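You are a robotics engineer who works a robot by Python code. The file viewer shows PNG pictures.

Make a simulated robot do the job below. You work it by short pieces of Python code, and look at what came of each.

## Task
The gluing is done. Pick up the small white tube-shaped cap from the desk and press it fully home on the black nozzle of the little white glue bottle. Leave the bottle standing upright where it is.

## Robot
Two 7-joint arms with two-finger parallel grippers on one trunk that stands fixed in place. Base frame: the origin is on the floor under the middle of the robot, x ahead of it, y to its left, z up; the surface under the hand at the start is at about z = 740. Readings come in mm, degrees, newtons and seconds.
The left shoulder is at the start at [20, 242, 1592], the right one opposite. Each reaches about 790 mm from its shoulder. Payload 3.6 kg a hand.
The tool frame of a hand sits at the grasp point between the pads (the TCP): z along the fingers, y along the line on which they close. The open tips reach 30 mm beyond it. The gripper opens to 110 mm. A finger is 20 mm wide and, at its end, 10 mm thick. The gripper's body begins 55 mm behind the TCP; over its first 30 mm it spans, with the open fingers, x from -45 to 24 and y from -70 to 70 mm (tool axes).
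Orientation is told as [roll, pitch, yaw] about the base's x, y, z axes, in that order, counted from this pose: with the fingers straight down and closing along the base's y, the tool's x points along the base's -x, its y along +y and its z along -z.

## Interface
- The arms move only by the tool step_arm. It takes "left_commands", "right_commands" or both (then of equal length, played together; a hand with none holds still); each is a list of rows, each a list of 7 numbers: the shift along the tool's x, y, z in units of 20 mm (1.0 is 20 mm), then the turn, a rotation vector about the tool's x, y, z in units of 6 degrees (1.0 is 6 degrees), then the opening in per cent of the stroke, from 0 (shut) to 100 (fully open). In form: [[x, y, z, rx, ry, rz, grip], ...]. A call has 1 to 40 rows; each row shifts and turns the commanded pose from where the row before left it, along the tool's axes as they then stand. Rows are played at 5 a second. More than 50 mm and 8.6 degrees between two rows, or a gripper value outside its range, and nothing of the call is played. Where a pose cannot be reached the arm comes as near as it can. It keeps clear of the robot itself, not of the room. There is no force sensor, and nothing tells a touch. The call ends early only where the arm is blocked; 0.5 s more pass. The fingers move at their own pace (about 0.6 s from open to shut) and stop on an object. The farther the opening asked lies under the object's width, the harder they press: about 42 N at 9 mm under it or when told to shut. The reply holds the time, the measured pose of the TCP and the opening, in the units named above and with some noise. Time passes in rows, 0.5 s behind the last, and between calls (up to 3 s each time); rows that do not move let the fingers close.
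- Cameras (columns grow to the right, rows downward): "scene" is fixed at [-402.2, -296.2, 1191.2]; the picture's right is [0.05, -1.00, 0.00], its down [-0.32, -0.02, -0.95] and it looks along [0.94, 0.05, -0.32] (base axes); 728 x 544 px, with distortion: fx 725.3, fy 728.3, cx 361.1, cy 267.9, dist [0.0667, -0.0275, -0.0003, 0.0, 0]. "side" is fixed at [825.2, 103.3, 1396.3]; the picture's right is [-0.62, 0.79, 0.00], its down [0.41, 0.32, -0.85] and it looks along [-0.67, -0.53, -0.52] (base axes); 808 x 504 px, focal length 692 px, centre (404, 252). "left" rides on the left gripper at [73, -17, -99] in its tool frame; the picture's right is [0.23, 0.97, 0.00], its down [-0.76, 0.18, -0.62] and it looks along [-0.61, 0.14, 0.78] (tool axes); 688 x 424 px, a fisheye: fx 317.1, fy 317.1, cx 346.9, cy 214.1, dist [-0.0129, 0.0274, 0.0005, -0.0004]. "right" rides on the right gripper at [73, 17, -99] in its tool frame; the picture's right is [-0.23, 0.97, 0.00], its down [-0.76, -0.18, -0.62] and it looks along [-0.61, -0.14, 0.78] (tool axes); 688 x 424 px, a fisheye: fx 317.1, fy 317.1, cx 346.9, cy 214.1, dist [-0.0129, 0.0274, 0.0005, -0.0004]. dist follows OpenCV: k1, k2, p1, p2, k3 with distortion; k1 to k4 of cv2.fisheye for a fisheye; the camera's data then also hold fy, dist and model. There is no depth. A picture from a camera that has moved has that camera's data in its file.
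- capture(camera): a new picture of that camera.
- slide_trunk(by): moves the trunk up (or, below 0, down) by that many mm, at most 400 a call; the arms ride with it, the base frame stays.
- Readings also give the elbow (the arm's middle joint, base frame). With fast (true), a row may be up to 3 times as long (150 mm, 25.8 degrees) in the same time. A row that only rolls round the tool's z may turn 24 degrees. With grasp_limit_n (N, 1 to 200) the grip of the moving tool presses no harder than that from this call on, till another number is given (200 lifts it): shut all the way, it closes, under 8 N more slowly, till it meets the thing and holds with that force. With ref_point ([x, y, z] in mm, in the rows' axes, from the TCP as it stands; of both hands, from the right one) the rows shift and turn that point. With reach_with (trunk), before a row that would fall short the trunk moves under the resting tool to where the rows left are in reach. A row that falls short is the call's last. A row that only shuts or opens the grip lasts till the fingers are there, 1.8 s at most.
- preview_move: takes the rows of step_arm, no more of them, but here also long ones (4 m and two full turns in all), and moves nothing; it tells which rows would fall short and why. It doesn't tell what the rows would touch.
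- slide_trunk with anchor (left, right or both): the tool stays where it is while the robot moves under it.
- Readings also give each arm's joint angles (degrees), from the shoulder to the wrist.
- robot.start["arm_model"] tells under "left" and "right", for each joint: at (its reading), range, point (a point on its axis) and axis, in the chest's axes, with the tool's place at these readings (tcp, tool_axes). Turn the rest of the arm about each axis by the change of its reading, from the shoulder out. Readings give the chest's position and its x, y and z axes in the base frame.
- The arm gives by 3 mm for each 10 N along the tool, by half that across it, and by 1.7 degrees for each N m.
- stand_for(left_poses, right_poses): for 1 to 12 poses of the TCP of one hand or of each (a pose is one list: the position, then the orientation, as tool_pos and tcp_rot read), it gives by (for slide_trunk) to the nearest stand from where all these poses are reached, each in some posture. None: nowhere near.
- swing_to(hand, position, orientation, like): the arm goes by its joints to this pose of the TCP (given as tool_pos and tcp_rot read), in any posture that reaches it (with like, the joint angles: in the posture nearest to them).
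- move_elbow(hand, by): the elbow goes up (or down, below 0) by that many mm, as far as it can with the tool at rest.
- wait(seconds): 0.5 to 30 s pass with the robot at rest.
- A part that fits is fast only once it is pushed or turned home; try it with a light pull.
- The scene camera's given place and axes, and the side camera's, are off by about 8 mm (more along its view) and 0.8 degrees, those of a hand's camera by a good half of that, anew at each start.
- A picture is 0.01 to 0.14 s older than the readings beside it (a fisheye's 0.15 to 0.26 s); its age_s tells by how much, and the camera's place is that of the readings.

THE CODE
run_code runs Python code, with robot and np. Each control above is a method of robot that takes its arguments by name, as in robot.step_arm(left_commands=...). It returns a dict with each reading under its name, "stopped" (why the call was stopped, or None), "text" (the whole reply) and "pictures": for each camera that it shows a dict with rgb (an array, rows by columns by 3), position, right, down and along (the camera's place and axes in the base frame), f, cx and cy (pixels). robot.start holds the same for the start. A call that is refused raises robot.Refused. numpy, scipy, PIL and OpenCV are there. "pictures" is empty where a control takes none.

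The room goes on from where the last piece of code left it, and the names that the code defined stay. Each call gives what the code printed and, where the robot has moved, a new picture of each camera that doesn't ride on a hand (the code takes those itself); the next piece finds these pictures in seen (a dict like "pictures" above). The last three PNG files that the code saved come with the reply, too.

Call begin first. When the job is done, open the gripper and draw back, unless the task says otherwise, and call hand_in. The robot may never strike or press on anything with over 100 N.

Request:
begin()

```text
The code runs in /workdir/runs/start0.
t: 0.0
left_tool_pos: [282.0, -46.1, 1130.9]
left_tcp_rot: [0.1, 0.0, 0.0]
left_grip_width: 109.9
left_joint angles: [16.4, -4.0, -56.6, 87.7, 55.0, -124.2, 101.3]
left_elbow: [125.3, 196.3, 1299.6]
right_tool_pos: [233.9, -338.2, 1067.2]
right_tcp_rot: [-0.1, 0.0, 0.1]
right_grip_width: 110.1
right_joint angles: [1.1, 57.9, -48.6, 105.9, 60.8, -74.3, 64.3]
right_elbow: [42.3, -493.5, 1407.6]
trunk travel left (down, up): [-706.0, 58.0]
chest position: [1.2, 0.7, 1592.4]
chest axes: [[1.0, 0.0002, -0.0012], [-0.0002, 1.0, 0.0002], [0.0012, -0.0002, 1.0]]
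at 0 s; pictures: scene, side
```

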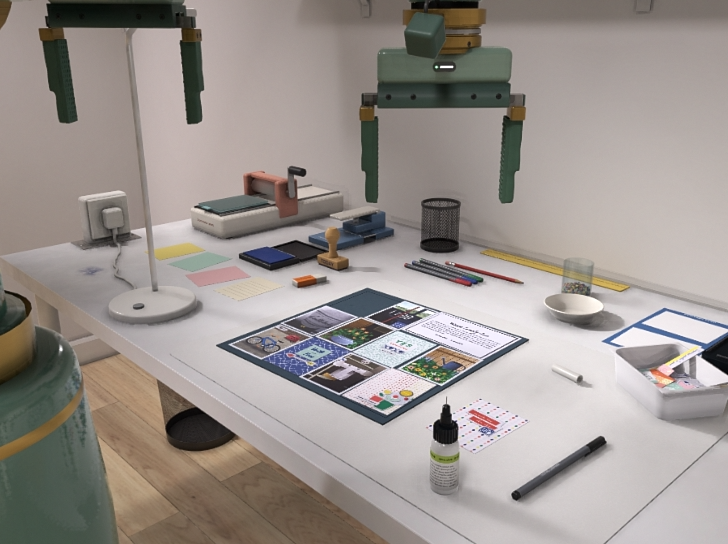

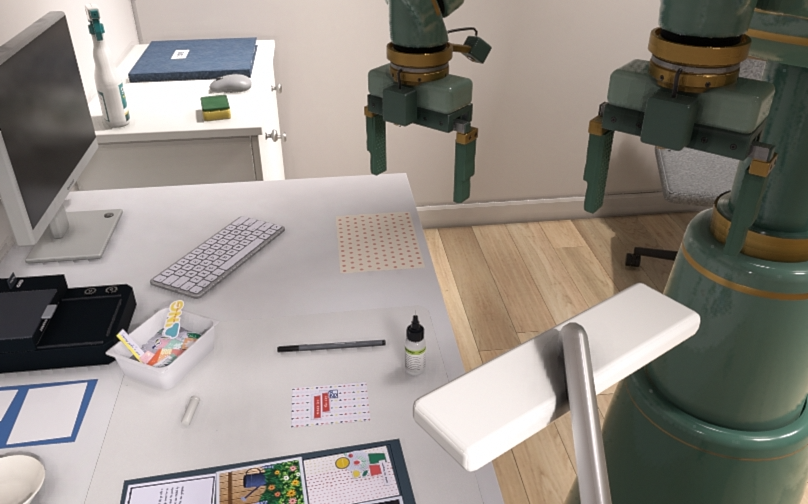

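```python
from PIL import Image
import cv2
print(robot.start.keys())
print(robot.start['arm_model'])
for k,v in robot.start['pictures'].items():
    print(k,{a:(b if a!='rgb' else b.shape) for a,b in v.items()})
L=robot.capture(camera='left'); R=robot.capture(camera='right')
print(R['text'])
for r in (L,R):
  for k,v in r['pictures'].items():
    print(k,{a:(b if a!='rgb' else b.shape) for a,b in v.items()})
def crop(img,x0,y0,x1,y1,s=4):
    return cv2.resize(img[y0:y1,x0:x1],None,fx=s,fy=s,interpolation=cv2.INTER_CUBIC)
sc=robot.start['pictures']['scene']['rgb']; sd=robot.start['pictures']['side']['rgb']
Image.fromarray(crop(sc,400,340,640,510,4)).save('a.png')
Image.fromarray(crop(sd,160,290,460,440,4)).save('b.png')
Image.fromarray(np.vstack([L['pictures']['left']['rgb'],R['pictures']['right']['rgb']])).save('c.png')
```

```text
dict_keys(['stopped', 'text', 't', 'left_tool_pos', 'left_tcp_rot', 'left_grip_width', 'left_joint angles', 'left_elbow', 'right_tool_pos', 'right_tcp_rot', 'right_grip_width', 'right_joint angles', 'right_elbow', 'trunk travel left (down, up)', 'chest position', 'chest axes', 'pictures', 'arm_model'])
{'left': {'at': [16.41, -3.97, -56.6, 87.67, 55.0, -124.22, 101.34], 'range': [[-66.0, 170.0], [-23.0, 147.0], [-147.0, 147.0], [2.0, 144.0], [-164.0, 164.0], [-164.0, 164.0], [-172.0, 172.0]], 'point': [[19.7, 174.0, 0.2], [19.7, 242.0, 0.2], [46.1, 235.5, -89.4], [122.6, 196.1, -292.2], [178.3, 118.1, -304.4], [280.7, -45.4, -270.7], [280.8, -45.4, -325.7]], 'axis': [[0.0, -1.0, 0.0002], [0.9592, 0.0001, 0.2826], [-0.2819, 0.0695, 0.9569], [-0.8116, -0.5492, -0.1993], [-0.5227, 0.835, -0.1722], [-0.8496, 0.1702, 0.4992], [-0.0011, 0.0001, 1.0]], 'slides': [False, False, False, False, False, False, False], 'tcp': [280.9, -45.5, -460.7], 'tool_axes':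 [[-1.0, -0.0002, -0.0011], [-0.0002, 1.0, -0.0001], [0.0011, -0.0001, -1.0]]}, 'right': {'at': [1.1, 57.88, -48.62, 105.88, 60.76, -74.26, 64.33], 'range': [[-66.0, 170.0], [-23.0, 147.0], [-147.0, 147.0], [2.0, 144.0], [-164.0, 164.0], [-164.0, 164.0], [-172.0, 172.0]], 'point': [[19.7, -173.4, 0.3], [19.7, -241.4, 0.3], [20.6, -320.7, -49.4], [42.5, -494.0, -183.7], [107.6, -457.9, -245.3], [233.9, -337.4, -334.1], [233.9, -337.4, -389.1]], 'axis': [[0.0, -1.0, 0.0002], [-0.9998, 0.0, -0.0193], [0.0103, -0.847, -0.5315], [0.7393, -0.3514, 0.5744], [0.6448, 0.6154, -0.4534], [0.7818, -0.374, -0.4989], [0.0012, -0.001, -1.0]], 'slides': [False, False, False, False, False, False, False], 'tcp': [234.1, -337.6, -524.1], 'tool_axes': [[-1.0, -0.002, -0.0012], [-0.002, 1.0, -0.001], [0.0012, -0.001, -1.0]]}}
scene {'position': array([-402.2, -296.2, 1191.2]), 'right': array([ 0.0493, -0.9988,  0.    ]), 'down': array([-0.3238, -0.016 , -0.946 ]), 'along': array([ 0.9448,  0.0466, -0.3242]), 'f': 725.3, 'cx': 361.1, 'cy': 267.9, 'fy': 728.3, 'dist': array([ 0.0667, -0.0275, -0.0003,  0.    ,  0.    ]), 'model': 'radial', 'age_s': 0.052, 'rgb': (544, 728, 3)}
right {'position': array([ 160.2, -320.8, 1165.8]), 'right': array([ 0.2257,  0.9742, -0.0021]), 'down': array([ 0.7621, -0.1751,  0.6233]), 'along': array([ 0.6069, -0.1422, -0.782 ]), 'f': 317.1, 'cx': 346.9, 'cy': 214.1, 'fy': 317.1, 'dist': array([-0.0129,  0.0274,  0.0005, -0.0004]), 'model': 'fisheye', 'age_s': 0.184, 'rgb': (424, 688, 3)}
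left {'position': array([ 208.3,  -62.6, 1229.1]), 'right': array([-2.275e-01,  9.737e-01, -1.000e-04]), 'down': array([0.7618, 0.178 , 0.6228]), 'along': array([ 0.6065,  0.1416, -0.7823]), 'f': 317.1, 'cx': 346.9, 'cy': 214.1, 'fy': 317.1, 'dist': array([-0.0129,  0.0274,  0.0005, -0.0004]), 'model': 'fisheye', 'age_s': 0.212, 'rgb': (424, 688, 3)}
side {'position': array([ 825.2,  103.3, 1396.3]), 'right': array([-0.617 ,  0.7869,  0.    ]), 'down': array([ 0.4112,  0.3224, -0.8526]), 'along': array([-0.671 , -0.5261, -0.5225]), 'f': 692.4, 'cx': 404.0, 'cy': 252.0, 'age_s': 0.064, 'rgb': (504, 808, 3)}
taken
left {'position': array([ 208.3,  -62.6, 1229.1]), 'right': array([-2.275e-01,  9.737e-01, -1.000e-04]), 'down': array([0.7618, 0.178 , 0.6228]), 'along': array([ 0.6065,  0.1416, -0.7823]), 'f': 317.1, 'cx': 346.9, 'cy': 214.1, 'fy': 317.1, 'dist': array([-0.0129,  0.0274,  0.0005, -0.0004]), 'model': 'fisheye', 'age_s': 0.212, 'rgb': (424, 688, 3)}
right {'position': array([ 160.2, -320.8, 1165.8]), 'right': array([ 0.2257,  0.9742, -0.0021]), 'down': array([ 0.7621, -0.1751,  0.6233]), 'along': array([ 0.6069, -0.1422, -0.782 ]), 'f': 317.1, 'cx': 346.9, 'cy': 214.1, 'fy': 317.1, 'dist': array([-0.0129,  0.0274,  0.0005, -0.0004]), 'model': 'fisheye', 'age_s': 0.184, 'rgb': (424, 688, 3)}
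at 0 s; pictures: a.png, b.png, c.png
```

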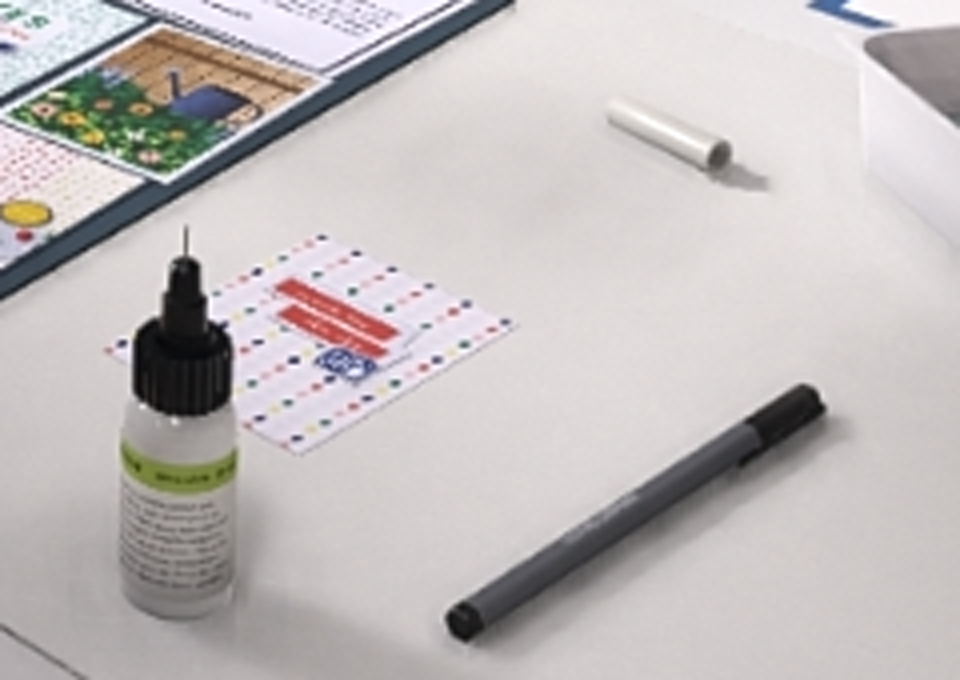

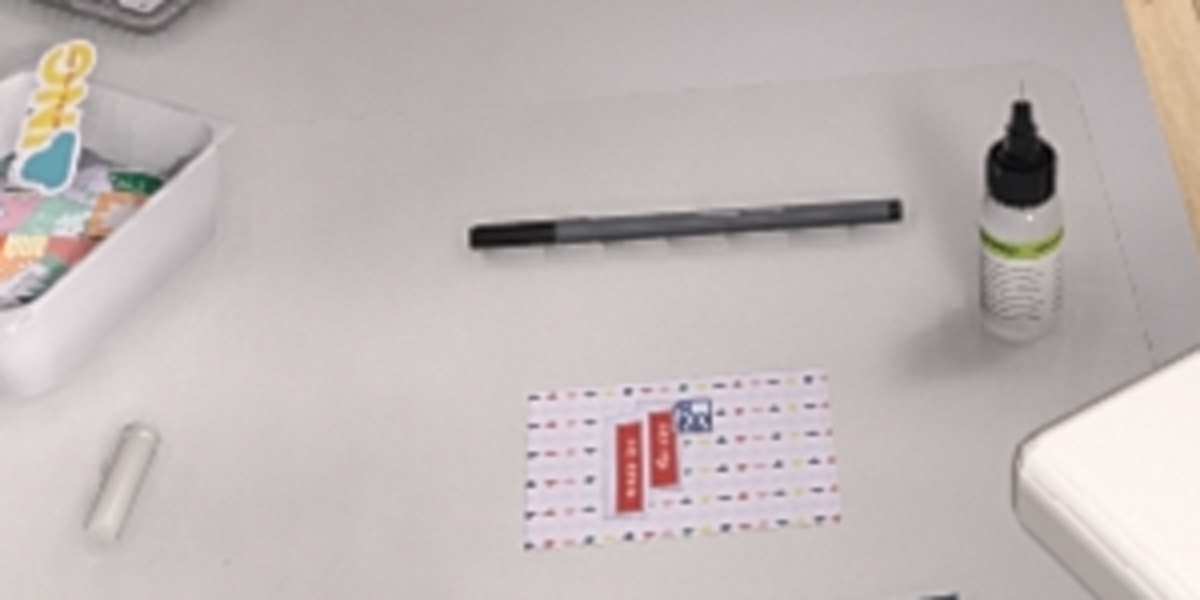

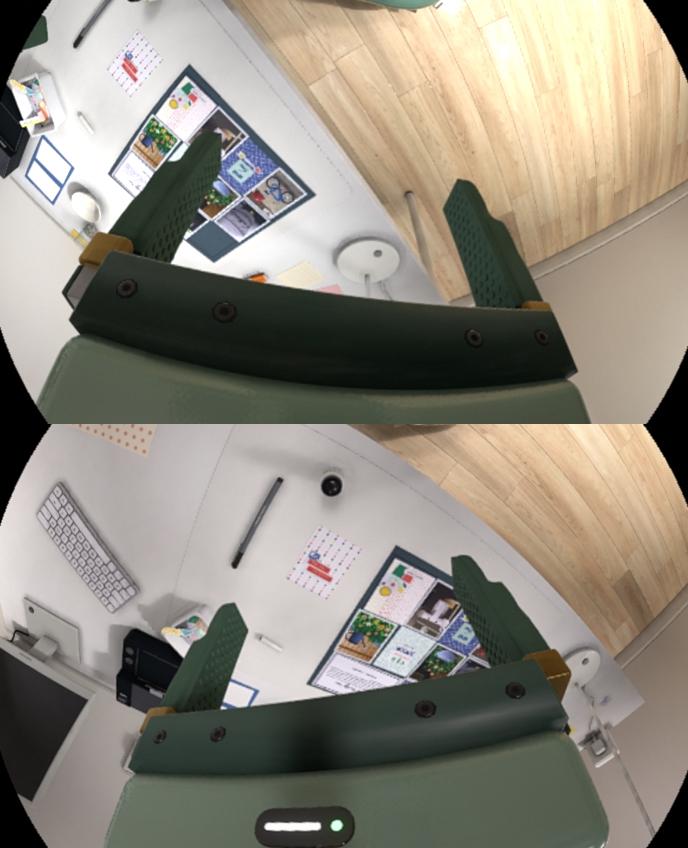

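```python
from scipy.spatial.transform import Rotation as Rot
np.set_printoptions(precision=2,suppress=True,linewidth=150)
def Kof(p): return np.array([[p['f'],0,p['cx']],[0,p.get('fy',p['f']),p['cy']],[0,0,1.]])
def Rc(p): return np.array([p['right'],p['down'],p['along']]).T
def ray_cam(p,uv):
    uv=np.array(uv,float).reshape(1,1,2); K=Kof(p)
    if p.get('model')=='fisheye':
        x=(uv[0,0,0]-K[0,2])/K[0,0]; y=(uv[0,0,1]-K[1,2])/K[1,1]
        td=np.hypot(x,y); th=td; k=p['dist']
        for _ in range(20):
            th=td/(1+k[0]*th**2+k[1]*th**4+k[2]*th**6+k[3]*th**8)
        return np.array([np.sin(th)*x/max(td,1e-9),np.sin(th)*y/max(td,1e-9),np.cos(th)])
    d=np.array(p.get('dist',np.zeros(5)),float)
    n=cv2.undistortPoints(uv,K,d)[0,0]
    v=np.array([n[0],n[1],1]); return v/np.linalg.norm(v)
def ray(p,uv):
    d=Rc(p)@ray_cam(p,uv); return np.array(p['position'],float),d/np.linalg.norm(d)
def proj_cam(p,Xc):
    Xc=np.atleast_2d(Xc).astype(float); K=Kof(p)
    if p.get('model')=='fisheye':
        r=np.hypot(Xc[:,0],Xc[:,1]); th=np.arctan2(r,Xc[:,2]); k=p['dist']
        td=th*(1+k[0]*th**2+k[1]*th**4+k[2]*th**6+k[3]*th**8)
        return np.c_[K[0,0]*td*Xc[:,0]/np.maximum(r,1e-9)+K[0,2],K[1,1]*td*Xc[:,1]/np.maximum(r,1e-9)+K[1,2]]
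    return cv2.projectPoints(Xc,np.zeros(3),np.zeros(3),K,np.array(p.get('dist',np.zeros(5)),float))[0][:,0]
def proj(p,X):
    return proj_cam(p,(np.atleast_2d(X)-p['position'])@Rc(p))
def onz(p,uv,z):
    o,d=ray(p,uv); return o+d*(z-o[2])/d[2]
def tri(obs):
    A=np.zeros((3,3));b=np.zeros(3);rs=[ray(p,uv) for p,uv in obs]
    for o,d in rs:
        M=np.eye(3)-np.outer(d,d);A+=M;b+=M@o
    X=np.linalg.solve(A,b)
    return X,[round(float(np.linalg.norm(np.cross(X-o,d))),2) for o,d in rs]
S0=robot.start['pictures']
sc,sd,rr,ll=S0['scene'],S0['side'],R['pictures']['right'],L['pictures']['left']
print('nozzle top',tri([(sc,(400+185/4,340+258/4)),(sd,(160+1021/4,290+101/4)),(rr,(331,59))]))
print('needle top',tri([(sc,(400+185/4,340+226/4)),(sd,(160+1022/4,290+82/4))]))
print('cap open',tri([(sc,(400+719/4,340+154/4)),(sd,(160+141/4,290+432/4)),(rr,(257,212))]))
print('cap closed',tri([(sc,(400+613/4,340+112/4)),(sd,(160+101/4,290+535/4)),(rr,(281,224))]))
print('card c',tri([(sc,(400+300/4,340+455/4)),(sd,(160+828/4,290+368/4))]))
print('card c',tri([(sc,(400+519/4,340+324/4)),(sd,(160+528/4,290+391/4))]))
print('pen',tri([(sc,(400+463/4,340+622/4)),(sd,(160+901/4,290+210/4))]),tri([(sc,(400+812/4,340+400/4)),(sd,(160+471/4,290+237/4))]))
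print('box',onz(sc,(615,352),790),onz(sc,(660,418),740),onz(sc,(617,385),740))
```

```text
nozzle top (array([ 220.19, -349.45,  836.64]), [4.06, 3.56, 4.72])
needle top (array([ 226.3 , -347.23,  845.7 ]), [0.51, 0.51])
cap open (array([ 452.82, -541.8 ,  747.61]), [7.3, 3.97, 8.92])
cap closed (array([ 489.88, -514.2 ,  744.08]), [5.46, 2.7, 6.36])
card c (array([ 287.9 , -384.76,  742.75]), [1.67, 1.67])
card c (array([ 360.27, -456.67,  742.92]), [0.65, 0.65])
pen (array([ 210.24, -416.05,  747.72]), [1.94, 1.94]) (array([ 318.4 , -529.24,  746.61]), [0.73, 0.73])
box [ 455.55 -576.28  790.  ] [ 382.61 -613.27  740.  ] [ 462.68 -586.08  740.  ]
at 0 s; pictures: none, as the robot has not moved
```

```python
print('lamp top',tri([(sc,(131,31)),(sd,(572,328))]))
print('lamp base',onz(sc,(153,298),755), tri([(sc,(153,295)),(ll,(368,272))]))
for uv in [(414,405),(470,462),(700,318),(641,285)]:
    print('lamp head', onz(sd,uv,1150),onz(sd,uv,1170))
print('edge',onz(sc,(2,258),740),onz(sc,(200,384),740),onz(sc,(440,544),740),onz(sd,(407,174),740),onz(sd,(500,500),740))
print('box',[onz(sd,uv,790) for uv in [(107,352),(160,372),(215,322),(165,308)]])
print('kbd',[onz(sd,uv,750) for uv in [(150,283),(196,297),(285,228),(243,217)]])
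def R_of(rpy):
    return Rot.from_euler('xyz',rpy,degrees=True).as_matrix()@np.diag([-1.,1,-1])
def rpy_of(Rm):
    return Rot.from_matrix(Rm@np.diag([-1.,1,-1])).as_euler('xyz',degrees=True)
def Rxz(x,z):
    z=np.array(z,float);z/=np.linalg.norm(z);x=np.array(x,float);x=x-z*(x@z);x/=np.linalg.norm(x)
    return np.array([x,np.cross(z,x),z]).T
def hd(a,el=0): 
    a=np.radians(a);e=np.radians(el);return np.array([np.cos(a)*np.cos(e),np.sin(a)*np.cos(e),np.sin(e)])
for yaw in (37,-143):
    r=robot.stand_for(right_poses=[[471,-528,772,0,0,yaw]]);print(yaw,r['text'])
for up in (1,-1):
  for a in (0,30,60,90,120,150,180):
    Rm=Rxz([0,0,up],hd(a,-10))
    p=np.array([222,-349,855])-25*Rm[:,2]
    r=robot.stand_for(right_poses=[list(p)+list(rpy_of(Rm))]);print(up,a,r['text'])
```

```text
lamp top (array([ 539.06,   14.46, 1173.59]), [20.32, 20.32])
lamp base [699.86 101.42 755.  ] (array([738.22, 112.99, 745.61]), [1.66, 1.66])
lamp head [ 621.12  -50.35 1150.  ] [ 637.69  -37.88 1170.  ]
lamp head [ 634.39   -8.11 1150.  ] [ 649.89    0.94 1170.  ]
lamp head [ 459.86   38.45 1150.  ] [ 489.53   43.72 1170.  ]
lamp head [ 447.93   -2.28 1150.  ] [ 478.56    6.3  1170.  ]
edge [937.33 477.54 740.  ] [437.3  -44.24 740.  ] [ 147.87 -340.72  740.  ] [-282.85 -757.    740.  ] [ 342.21 -135.73  740.  ]
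box [array([ 499.38, -663.99,  790.  ]), array([ 479.38, -572.89,  790.  ]), array([ 366.  , -602.21,  790.  ]), array([ 389.77, -687.71,  790.  ])]
kbd [array([ 333.85, -819.26,  750.  ]), array([ 311.97, -725.99,  750.  ]), array([  65.8 , -778.43,  750.  ]), array([  85.99, -874.6 ,  750.  ])]
37 by: -500.0
-143 by: -500.0
1 0 by: -300.0
1 30 by: -300.0
1 60 by: -400.0
1 90 by: -400.0
1 120 by: -500.0
1 150 by: -500.0
1 180 by: -400.0
-1 0 by: -300.0
-1 30 by: -300.0
-1 60 by: -400.0
-1 90 by: -400.0
-1 120 by: -500.0
-1 150 by: -500.0
-1 180 by: -400.0
at 0 s; pictures: scene, side
```

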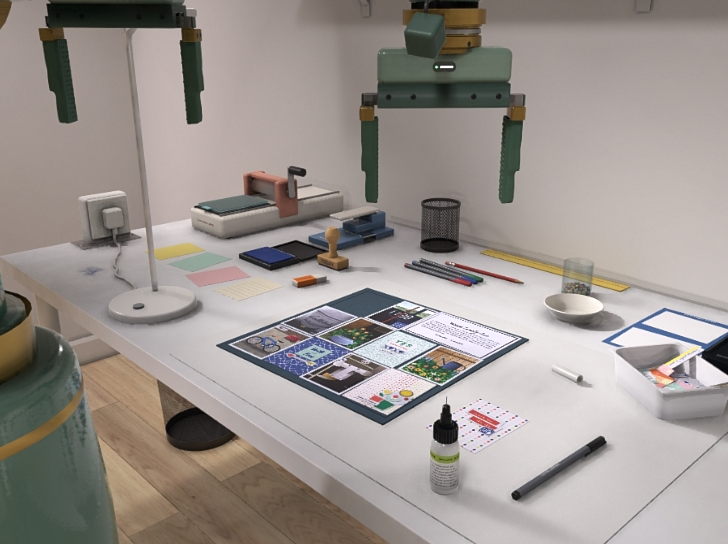

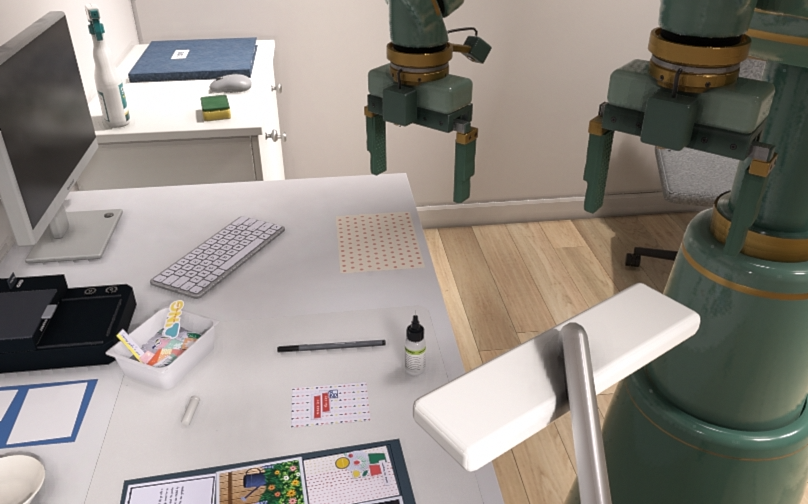

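```python
ST={}
def upd(r):
    for k,v in r.items():
        if k not in('pictures','text'): ST[k]=v
    if r.get('stopped'): print('STOPPED',r['stopped'])
    return r
upd(robot.start)
def pose(h): return np.array(ST[h+'_tool_pos'],float),R_of(ST[h+'_tcp_rot'])
def show(h=None):
    for hh in ([h] if h else ['left','right']):
        print(hh,np.array(ST[hh+'_tool_pos']),np.array(ST[hh+'_tcp_rot']),'w',ST[hh+'_grip_width'],'q',np.array(ST[hh+'_joint angles']),'el',np.array(ST[hh+'_elbow']))
    if not h: print('chest',ST['chest position'],ST['trunk travel left (down, up)'],'t',ST['t'])
GR={'left':100,'right':100}
def rows_between(p0,R0,p1,R1,g,v=20,w=5,nmin=1):
    rv=Rot.from_matrix(R0.T@R1).as_rotvec()
    n=int(max(nmin,np.ceil(np.linalg.norm(p1-p0)/v),np.ceil(np.degrees(np.linalg.norm(rv))/w)))
    rows=[];Rk=R0.copy();dR=Rot.from_rotvec(rv/n).as_matrix()
    for i in range(n):
        d=Rk.T@((p1-p0)/n)
        rows.append([float(a) for a in list(d/20)+list(np.degrees(rv/n)/6)+[g]]);Rk=Rk@dR
    return rows
def plan(h,p=None,Rm=None,g=None,v=20,w=5,nmin=1):
    p0,R0=pose(h)
    return rows_between(p0,R0,p0 if p is None else np.array(p,float),R0 if Rm is None else Rm,GR[h] if g is None else g,v,w,nmin)
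def play(h,rows,**kw):
    for i in range(0,len(rows),40):
        r=upd(robot.step_arm(**{h+'_commands':rows[i:i+40]},**kw))
        GR[h]=rows[min(i+39,len(rows)-1)][6]
        if r['stopped']: print(r['text']);break
    return r
def go(h,p=None,Rm=None,g=None,v=20,w=5,nmin=1,**kw):
    r=play(h,plan(h,p,Rm,g,v,w,nmin),**kw);show(h);return r
def prev(h,p=None,Rm=None,v=40,w=8):
    r=robot.preview_move(**{h+'_commands':plan(h,p,Rm,None,v,w)});print(r['text']);return r
r=upd(robot.slide_trunk(by=-100));print(r['text'])
r=upd(robot.slide_trunk(by=-200,anchor='both'));print(r['text'])
```

```text
t: 1.8
left_tool_pos: [282.0, -46.4, 1031.5]
left_tcp_rot: [0.1, 0.0, 0.0]
left_grip_width: 109.9
left_joint angles: [16.4, -4.0, -56.6, 87.6, 54.6, -123.9, 101.1]
left_elbow: [125.0, 198.6, 1201.0]
right_tool_pos: [234.1, -337.7, 968.3]
right_tcp_rot: [-0.1, 0.0, 0.1]
right_grip_width: 110.1
right_joint angles: [1.1, 57.9, -48.7, 105.9, 60.5, -73.9, 64.3]
right_elbow: [43.4, -493.5, 1311.3]
trunk travel left (down, up): [-606.0, 158.0]
chest position: [2.1, 0.1, 1495.1]
chest axes: [[1.0, 0.0, -0.0063], [0.0, 1.0, 0.0001], [0.0063, -0.0001, 1.0]]
t: 2.9
left_tool_pos: [281.6, -46.2, 1031.3]
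left_tcp_rot: [0.1, 0.0, 0.0]
left_grip_width: 109.9
left_joint angles: [15.6, -5.1, -54.6, 91.9, 58.0, -132.1, 105.1]
left_elbow: [119.0, 190.2, 1175.1]
left hand out of reach, approached as far as the arm can: row 1
right_tool_pos: [234.7, -338.9, 967.7]
right_tcp_rot: [-0.1, 0.0, 0.1]
right_grip_width: 110.1
right_joint angles: [1.1, 60.9, -47.7, 110.9, 62.7, -76.6, 67.0]
right_elbow: [41.8, -504.6, 1301.4]
trunk travel left (down, up): [-582.0, 181.0]
chest position: [4.1, 0.2, 1469.7]
chest axes: [[1.0, 0.0, -0.0092], [0.0, 1.0, 0.0001], [0.0092, -0.0001, 1.0]]
at 3 s; pictures: scene, side
```

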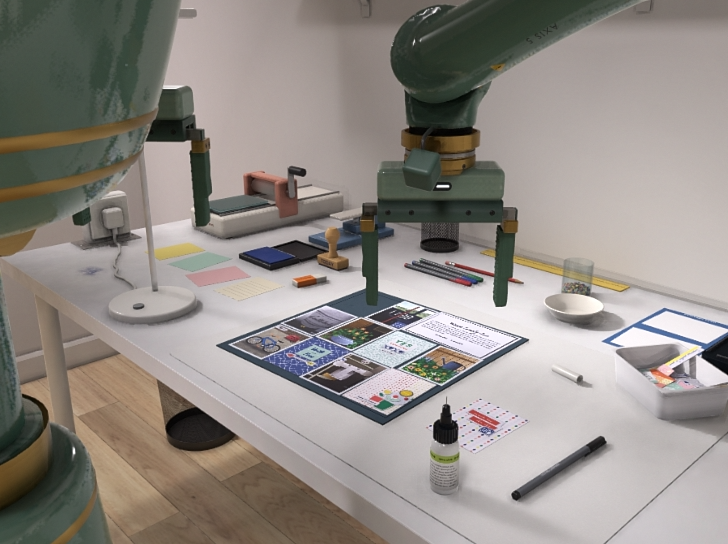

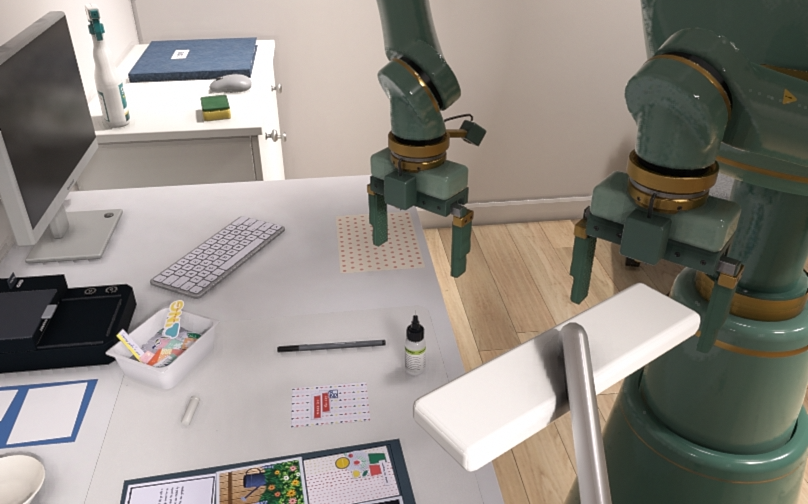

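```python
from scipy.optimize import least_squares
AM=robot.start['arm_model']
def fk(h,q,chest=None,cax=None,allp=False):
    m=AM[h];Rm=np.eye(3);t=np.zeros(3);pts=[]
    for i in range(7):
        a=np.array(m['axis'][i]);a=a/np.linalg.norm(a);p=np.array(m['point'][i])
        pts.append(Rm@p+t)
        Ri=Rot.from_rotvec(a*np.radians(q[i]-m['at'][i])).as_matrix()
        t=t+Rm@(p-Ri@p);Rm=Rm@Ri
    P=Rm@np.array(m['tcp'])+t;Rt=Rm@np.array(m['tool_axes']).T
    c=np.array(ST['chest position'] if chest is None else chest);C=np.array(ST['chest axes'] if cax is None else cax).T
    if allp: return C@P+c,C@Rt,np.array([C@x+c for x in pts])
    return C@P+c,C@Rt
for h in ('left','right'):
    P,Rm=fk(h,ST[h+'_joint angles']);print(P,rpy_of(Rm),ST[h+'_tool_pos'])
def ik(h,P,Rm,q0,chest=None,cax=None,wq=0.02):
    rg=np.array(AM[h]['range']);q0=np.clip(q0,rg[:,0]+3,rg[:,1]-3)
    def f(q):
        p,r=fk(h,q,chest,cax);return np.r_[p-P,np.degrees(Rot.from_matrix(r.T@Rm).as_rotvec())*3,(q-q0)*wq]
    s=least_squares(f,q0,bounds=(rg[:,0]+2,rg[:,1]-2),max_nfev=60)
    return s.x,np.linalg.norm(s.fun[:6])
rng=np.random.default_rng(0)
def iks(h,P,Rm,chest,n=8):
    out=[]
    for i in range(n):
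        q0=np.array([rng.uniform(-20,60),rng.uniform(10,70),rng.uniform(-70,40),rng.uniform(40,110),rng.uniform(-130,130),rng.uniform(-110,110),rng.uniform(-130,130)])
        q,e=ik(h,np.array(P,float),Rm,q0,chest,np.eye(3))
        if e<1: out.append((q,fk(h,q,chest,np.eye(3),True)[2][3]))
    return out
for yaw in (37,-143):
    print('yaw',yaw)
    for q,el in iks('right',[471,-528,772],R_of([0,0,yaw]),[20,0,1120]): print(q,el)
for up in (1,-1):
  for a in (0,45,90):
    Rm=Rxz([0,0,up],hd(a,-10));print('up',up,'a',a)
    for q,el in iks('right',np.array([222,-349,855])-25*Rm[:,2],Rm,[10,0,1250],6): print(q,el)
```

```text
[ 281.67  -45.42 1031.07] [ 0.02 -0.04  0.04] [281.6, -46.2, 1031.3]
[ 234.63 -336.8   967.48] [0.03 0.02 0.19] [234.7, -338.9, 967.7]
yaw 37
[  99.     54.08 -145.     63.28  -74.69   60.79  122.  ] [ 237.6  -484.25 1127.4 ]
[ 73.03   1.75  95.35  63.37 -48.68 -93.63 -76.23] [ 336.32 -280.09 1026.95]
[  47.49   58.23  -50.31   63.32 -139.82   98.92  111.54] [ 187.47 -494.8  1010.14]
[  39.57   53.11  -32.13   63.3  -155.11  107.99  104.21] [ 186.   -481.59  982.13]
[  49.94    7.88   55.15   63.34    7.37 -124.07  -46.83] [ 284.49 -308.    936.36]
yaw -143
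[  33.7    33.48    7.2    63.24  156.41  129.89 -104.5 ] [ 207.09 -416.57  921.6 ]
[  45.43   11.6    45.98   63.26   21.32 -129.2   141.89] [ 268.68 -324.76  923.29]
[  52.17   59.9   -59.33   63.28 -133.38   94.9   -65.79] [ 189.58 -498.72 1022.78]
[  33.53   34.72    5.17   63.24   72.03 -128.94  170.  ] [ 204.77 -421.3   923.9 ]
[  34.35   30.31   12.37   63.24  148.88  131.95 -109.21] [ 213.47 -404.27  916.67]
[  65.24    1.96   82.22   63.25   83.13  104.23 -134.11] [ 323.61 -281.08  993.74]
up 1 a 0
[-42.73 -21.    41.07 114.46 124.52 -55.93  87.14] [-156.43 -147.57 1016.34]
[-38.56  65.44 -46.74 114.48 -69.96 -82.95 -20.12] [ -47.6  -516.33 1121.38]
[-13.95  70.44 -77.17 114.45  62.93  97.38 106.29] [   4.27 -525.86 1121.38]
[-13.07  70.5  -78.22 114.46  62.93  97.82 106.1 ] [   5.79 -525.96 1121.31]
[ -54.1    -3.22   23.32  114.47  -49.86   33.73 -136.58] [-207.41 -235.44 1045.53]
[-29.78  68.11 -57.97 114.47 -64.95 -88.92 -18.02] [ -26.1  -521.68 1121.81]
up 1 a 45
[-49.94  33.9   18.87  96.62 162.   -68.83  76.4 ] [-146.65 -423.3  1065.91]
[ -49.39   71.48  -19.94   96.63 -136.29  -63.97   26.08] [ -34.87 -534.07 1158.88]
[   0.52   81.46  -82.92   96.63 -112.09  -75.41   15.31] [  33.9  -545.62 1175.38]
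[ -54.71   50.1     5.95   96.62  -26.74   60.05 -158.53] [-114.99 -482.71 1112.38]
[ -46.33   26.18   25.15   96.63  -69.33   76.28 -136.39] [-150.58 -390.23 1041.65]
[ -36.64   11.45   38.92   96.64  -95.77   96.35 -133.59] [-132.34 -321.38  994.31]
up 1 a 90
[  12.3    72.19  -67.89   73.11 -162.    -98.5    63.93] [  66.19 -530.18 1134.29]
[  12.33   72.21  -67.94   73.13 -162.    -98.48   63.91] [  66.23 -530.2  1134.36]
[  12.36   72.21  -67.96   73.12 -162.    -98.48   63.91] [  66.26 -530.2  1134.37]
up -1 a 0
[-50.02  58.65 -30.35 114.44  60.56  71.53 -62.56] [ -88.2  -500.16 1118.66]
[-42.75 -21.    41.04 114.46 124.52 -55.9  -92.9 ] [-156.5  -147.56 1016.4 ]
[-60.18  38.86  -7.33 114.44  49.29  46.09 -45.32] [-168.7  -434.27 1103.25]
[-47.69  60.5  -33.95 114.48 -77.27 -74.39 157.56] [ -78.14 -504.93 1119.5 ]
[-30.14  67.99 -57.52 114.44  62.73  88.69 -70.21] [ -26.98 -521.42 1121.63]
[-47.1  -15.69  34.82 114.47 -75.93  48.04  55.67] [-177.3  -173.12 1025.19]
up -1 a 45
[-36.73  77.5  -38.82  96.61  17.74  68.68 -17.69] [  -3.2  -542.03 1168.32]
[  -2.73   81.37  -79.24   96.63 -112.87  -74.94 -164.46] [  31.48 -545.55 1174.98]
[-18.73  80.43 -60.84  96.6   22.57  72.46 -23.22] [  18.38 -544.81 1172.86]
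[-55.15  59.62  -2.95  96.62  -9.86  59.56   8.43] [ -84.19 -509.81 1135.53]
[  3.36  81.48 -86.14  96.61  26.    75.83 -27.46] [  35.98 -545.63 1175.56]
[-26.58  79.52 -51.53  96.61  20.89  71.01 -21.24] [  10.43 -544.02 1171.36]
up -1 a 90
[-14.22  61.57 -22.17  73.1  -67.77 106.93  14.35] [  17.01 -510.53 1090.33]
[-14.01  61.81 -22.72  73.11 -67.3  106.71  14.23] [  17.72 -511.08 1091.2 ]
[ 16.11  72.61 -73.26  73.13 -40.27  98.13   2.54] [  70.99 -530.78 1137.44]
[-11.51  64.19 -28.72  73.12 -62.58 104.63  12.8 ] [  25.13 -516.17 1099.77]
[ 30.99  73.11 -93.79  73.12 -33.18  97.38  -1.92] [  89.01 -531.47 1147.7 ]
at 3 s; pictures: none, as the robot has not moved
```

```python
VIEWS=[]
def snap(h,name=None,save=None):
    r=upd(robot.capture(camera=h));p=r['pictures'][h]
    if h in('left','right'):
        p['tp'],p['tR']=pose(h);p['hand']=h;p['name']=name;VIEWS.append(p)
    if save: Image.fromarray(p['rgb']).save(save)
    return p
Rl=R_of([0,-40,0]);print(Rl[:,2])
prev('left',[310,190,1080],Rl)
go('left',[310,190,1080],Rl,v=30)
p=snap('right','r0');Image.fromarray(crop(p['rgb'],0,0,688,424,2)).save('a.png')
for i in range(4):
    r=robot.wait(seconds=0.5);print(r['right_tool_pos'],r['right_tcp_rot'],r['right_grip_width'])
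```

```text
[ 0.64  0.   -0.77]
every row is in reach
left [ 310.8  190.3 1078.9] [ -0.3 -40.   -0.1] w 109.9 q [  8.4  47.6 -60.5 132.   18.5 -92.2  99.7] el [  67.7  455.8 1244.4]
[234.7, -338.8, 967.4] [-0.1, 0.0, 0.1] 110.1
[234.7, -338.8, 967.4] [-0.1, 0.0, 0.1] 110.1
[234.7, -338.8, 967.3] [-0.1, 0.0, 0.1] 110.1
[234.6, -338.8, 967.3] [-0.1, 0.0, 0.1] 110.1
at 7 s; pictures: scene, side, a.png
```

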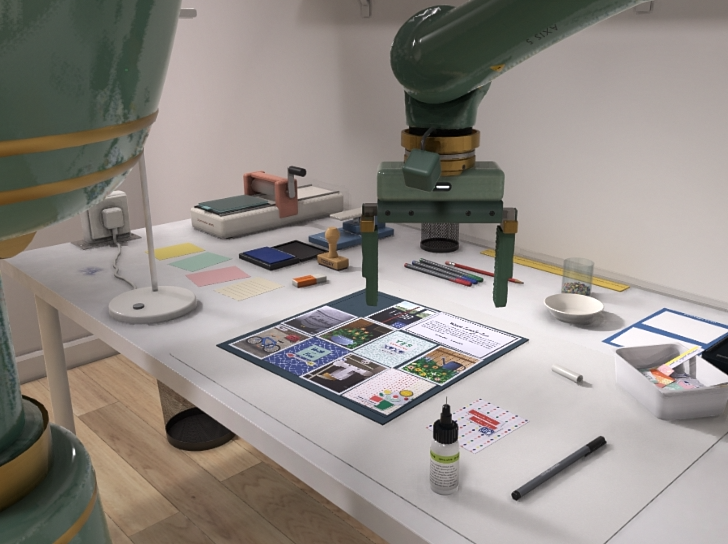

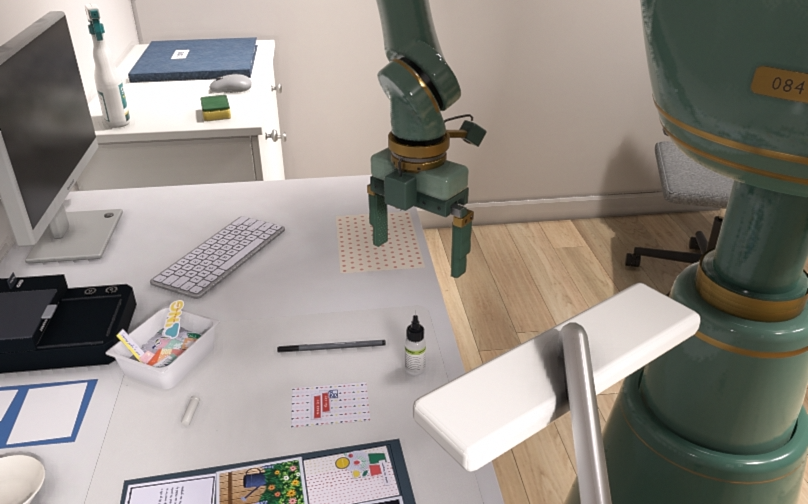

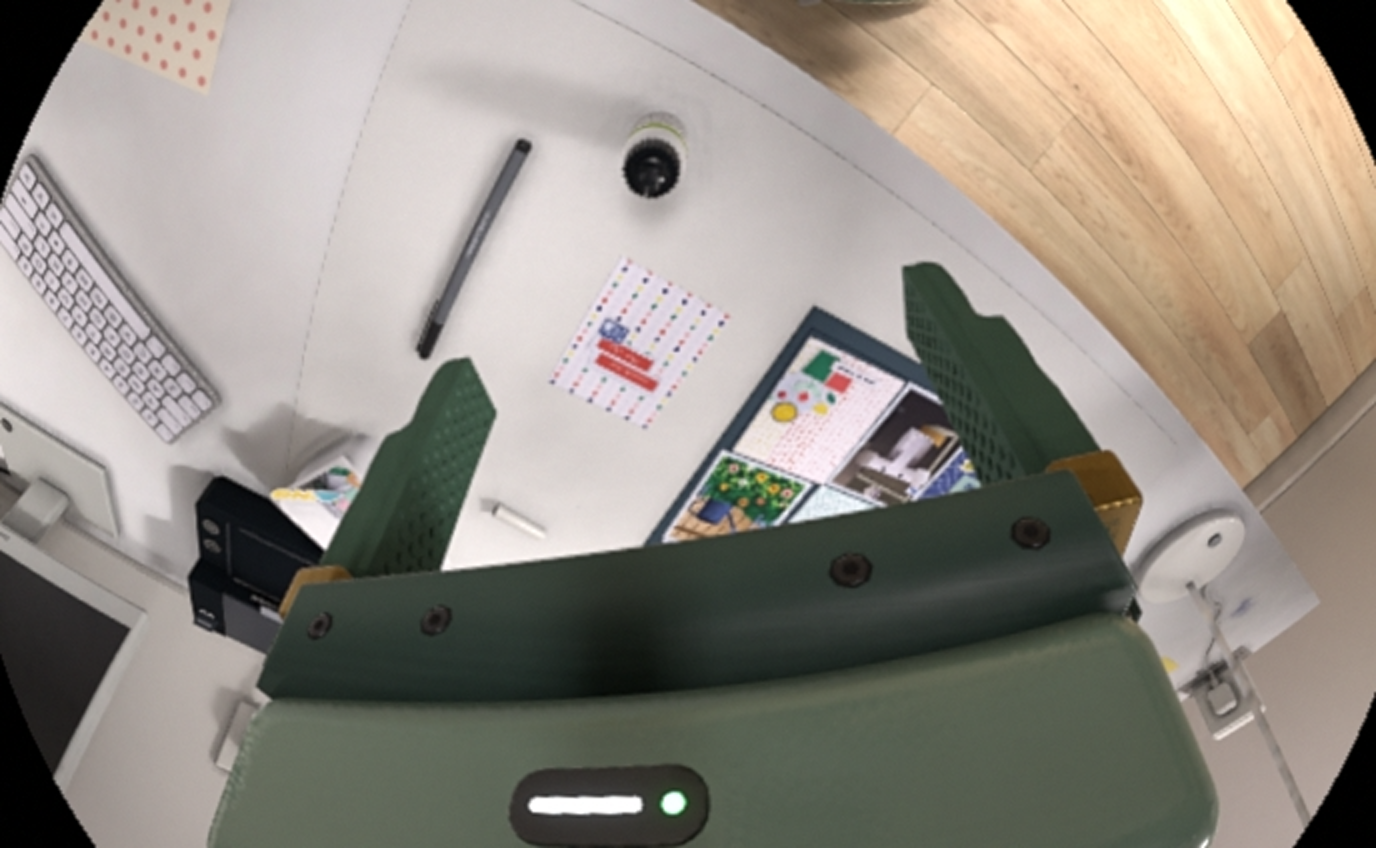

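```python
go('right',[380,-400,960],R_of([0,0,0]),v=30)
snap('right','r1')
r=upd(robot.slide_trunk(by=-250,anchor='right'));print(r['text'])
snap('right','r2')
```

```text
right [ 379.1 -399.   961.3] [-0.1  0.   0.2] w 110.1 q [ 21.9  48.8 -45.2  78.3  77.1 -81.6  42.3] el [ 124.7 -462.6 1268.4]
t: 13.2
left_tool_pos: [310.5, 189.1, 830.1]
left_tcp_rot: [-0.2, -39.8, -0.1]
left_grip_width: 109.9
left_joint angles: [-20.4, 24.6, -26.7, 136.7, 6.9, -81.5, 61.8]
left_elbow: [-44.7, 358.3, 945.7]
right_tool_pos: [378.5, -399.3, 962.0]
right_tcp_rot: [-0.1, 0.0, 0.1]
right_grip_width: 110.1
right_joint angles: [38.4, 77.4, -37.7, 118.2, 113.3, -109.9, 70.7]
right_elbow: [126.4, -544.8, 1154.7]
trunk travel left (down, up): [-332.0, 431.0]
chest position: [43.6, -1.2, 1219.5]
chest axes: [[0.9928, 0.0, -0.12], [0.0, 1.0, 0.0003], [0.12, -0.0003, 0.9928]]
at 13 s; pictures: scene, side
```

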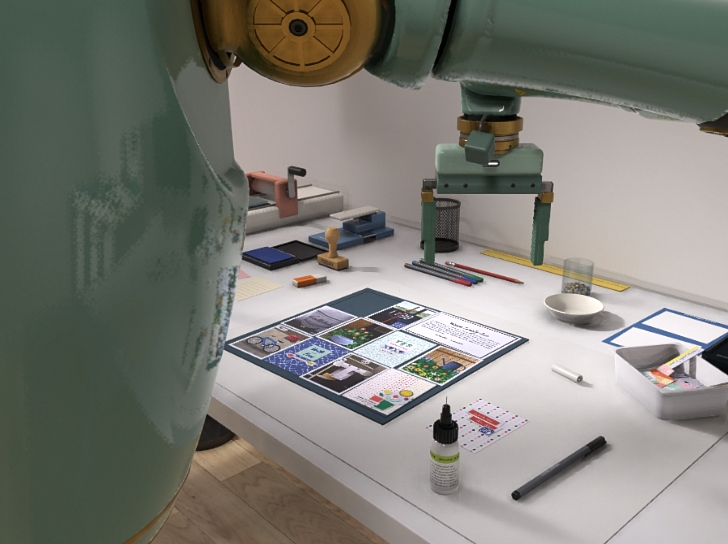

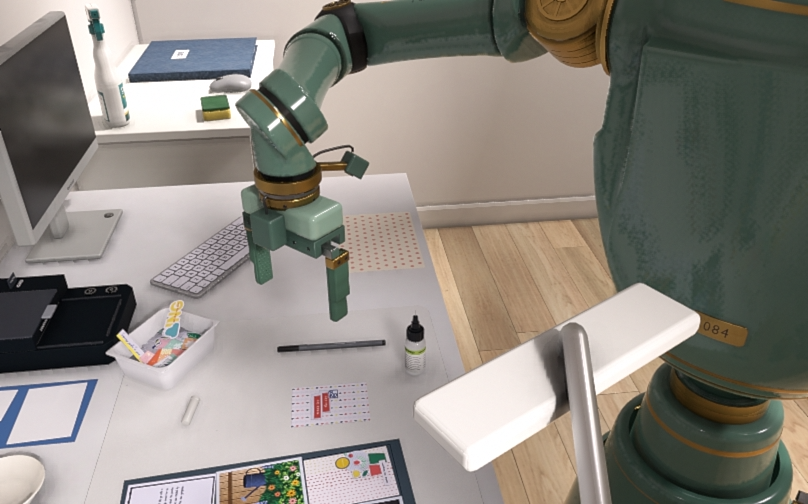

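```python
def Ryaw(yaw,pitch=0,roll=0):
    return Rot.from_euler('z',yaw,degrees=True).as_matrix()@R_of([roll,pitch,0])
cal=[([400,-400,880],Ryaw(0)),([420,-350,870],Ryaw(35,-15)),([450,-330,860],Ryaw(60,0)),([460,-300,880],Ryaw(20,15,10)),([440,-330,870],Ryaw(-30,0,-10)),([400,-430,860],Ryaw(-10,0,15)),([420,-470,870],Ryaw(37,10))]
ims=[]
for i,(P,Rm) in enumerate(cal):
    r=robot.preview_move(right_commands=plan('right',P,Rm,v=25,w=6))
    if 'every row is in reach' not in r['text']: print(i,r['text']);continue
    go('right',P,Rm,v=25,w=6);upd(robot.wait(seconds=0.5))
    ims.append(snap('right','c%d'%i)['rgb'])
while len(ims)<8: ims.append(np.zeros_like(ims[0]))
Image.fromarray(np.vstack([np.hstack(ims[i:i+2]) for i in range(0,8,2)])).save('a.png')
```

```text
right [ 400.1 -399.9  877.6] [-0.1  0.1  0.1] w 110.1 q [  32.9   67.9  -40.5  107.8   99.1 -102.2   62.9] el [ 141.3 -525.9 1107.5]
right [ 421.6 -350.3  869.7] [  0.1 -15.2  34.9] w 110.1 q [ 24.4  65.7 -34.1 112.7  87.5 -84.   23.7] el [ 130.2 -517.9 1084.6]
right [ 448.7 -329.   860.1] [ 0.5  0.  60.3] w 110.1 q [  42.2   52.2  -46.3  100.2   96.5 -111.6   11.3] el [ 200.2 -476.9 1059.2]
right [ 460.3 -299.5  880.5] [ 9.8 14.9 19.6] w 110.1 q [  58.8   45.4  -59.9   84.5  121.4 -125.4   59.1] el [ 260.5 -445.8 1081.1]
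right [ 440.2 -330.8  867.7] [ -9.7   0.  -30. ] w 110.1 q [  56.2   53.7  -65.   100.7  101.6 -116.1  111.6] el [ 227.  -476.4 1093.8]
right [ 400.3 -428.9  861. ] [ 15.2   0.1 -10. ] w 110.1 q [ 35.2  76.3 -49.5  97.6 111.  -76.9  45.1] el [ 124.9 -539.3 1140.5]
right [ 418.7 -470.8  869.9] [-0.1 10.  37.3] w 110.1 q [  46.7   66.7  -53.    91.   103.7 -108.7   17.5] el [ 170.2 -517.2 1116.4]
at 29 s; pictures: scene, side, a.png
```

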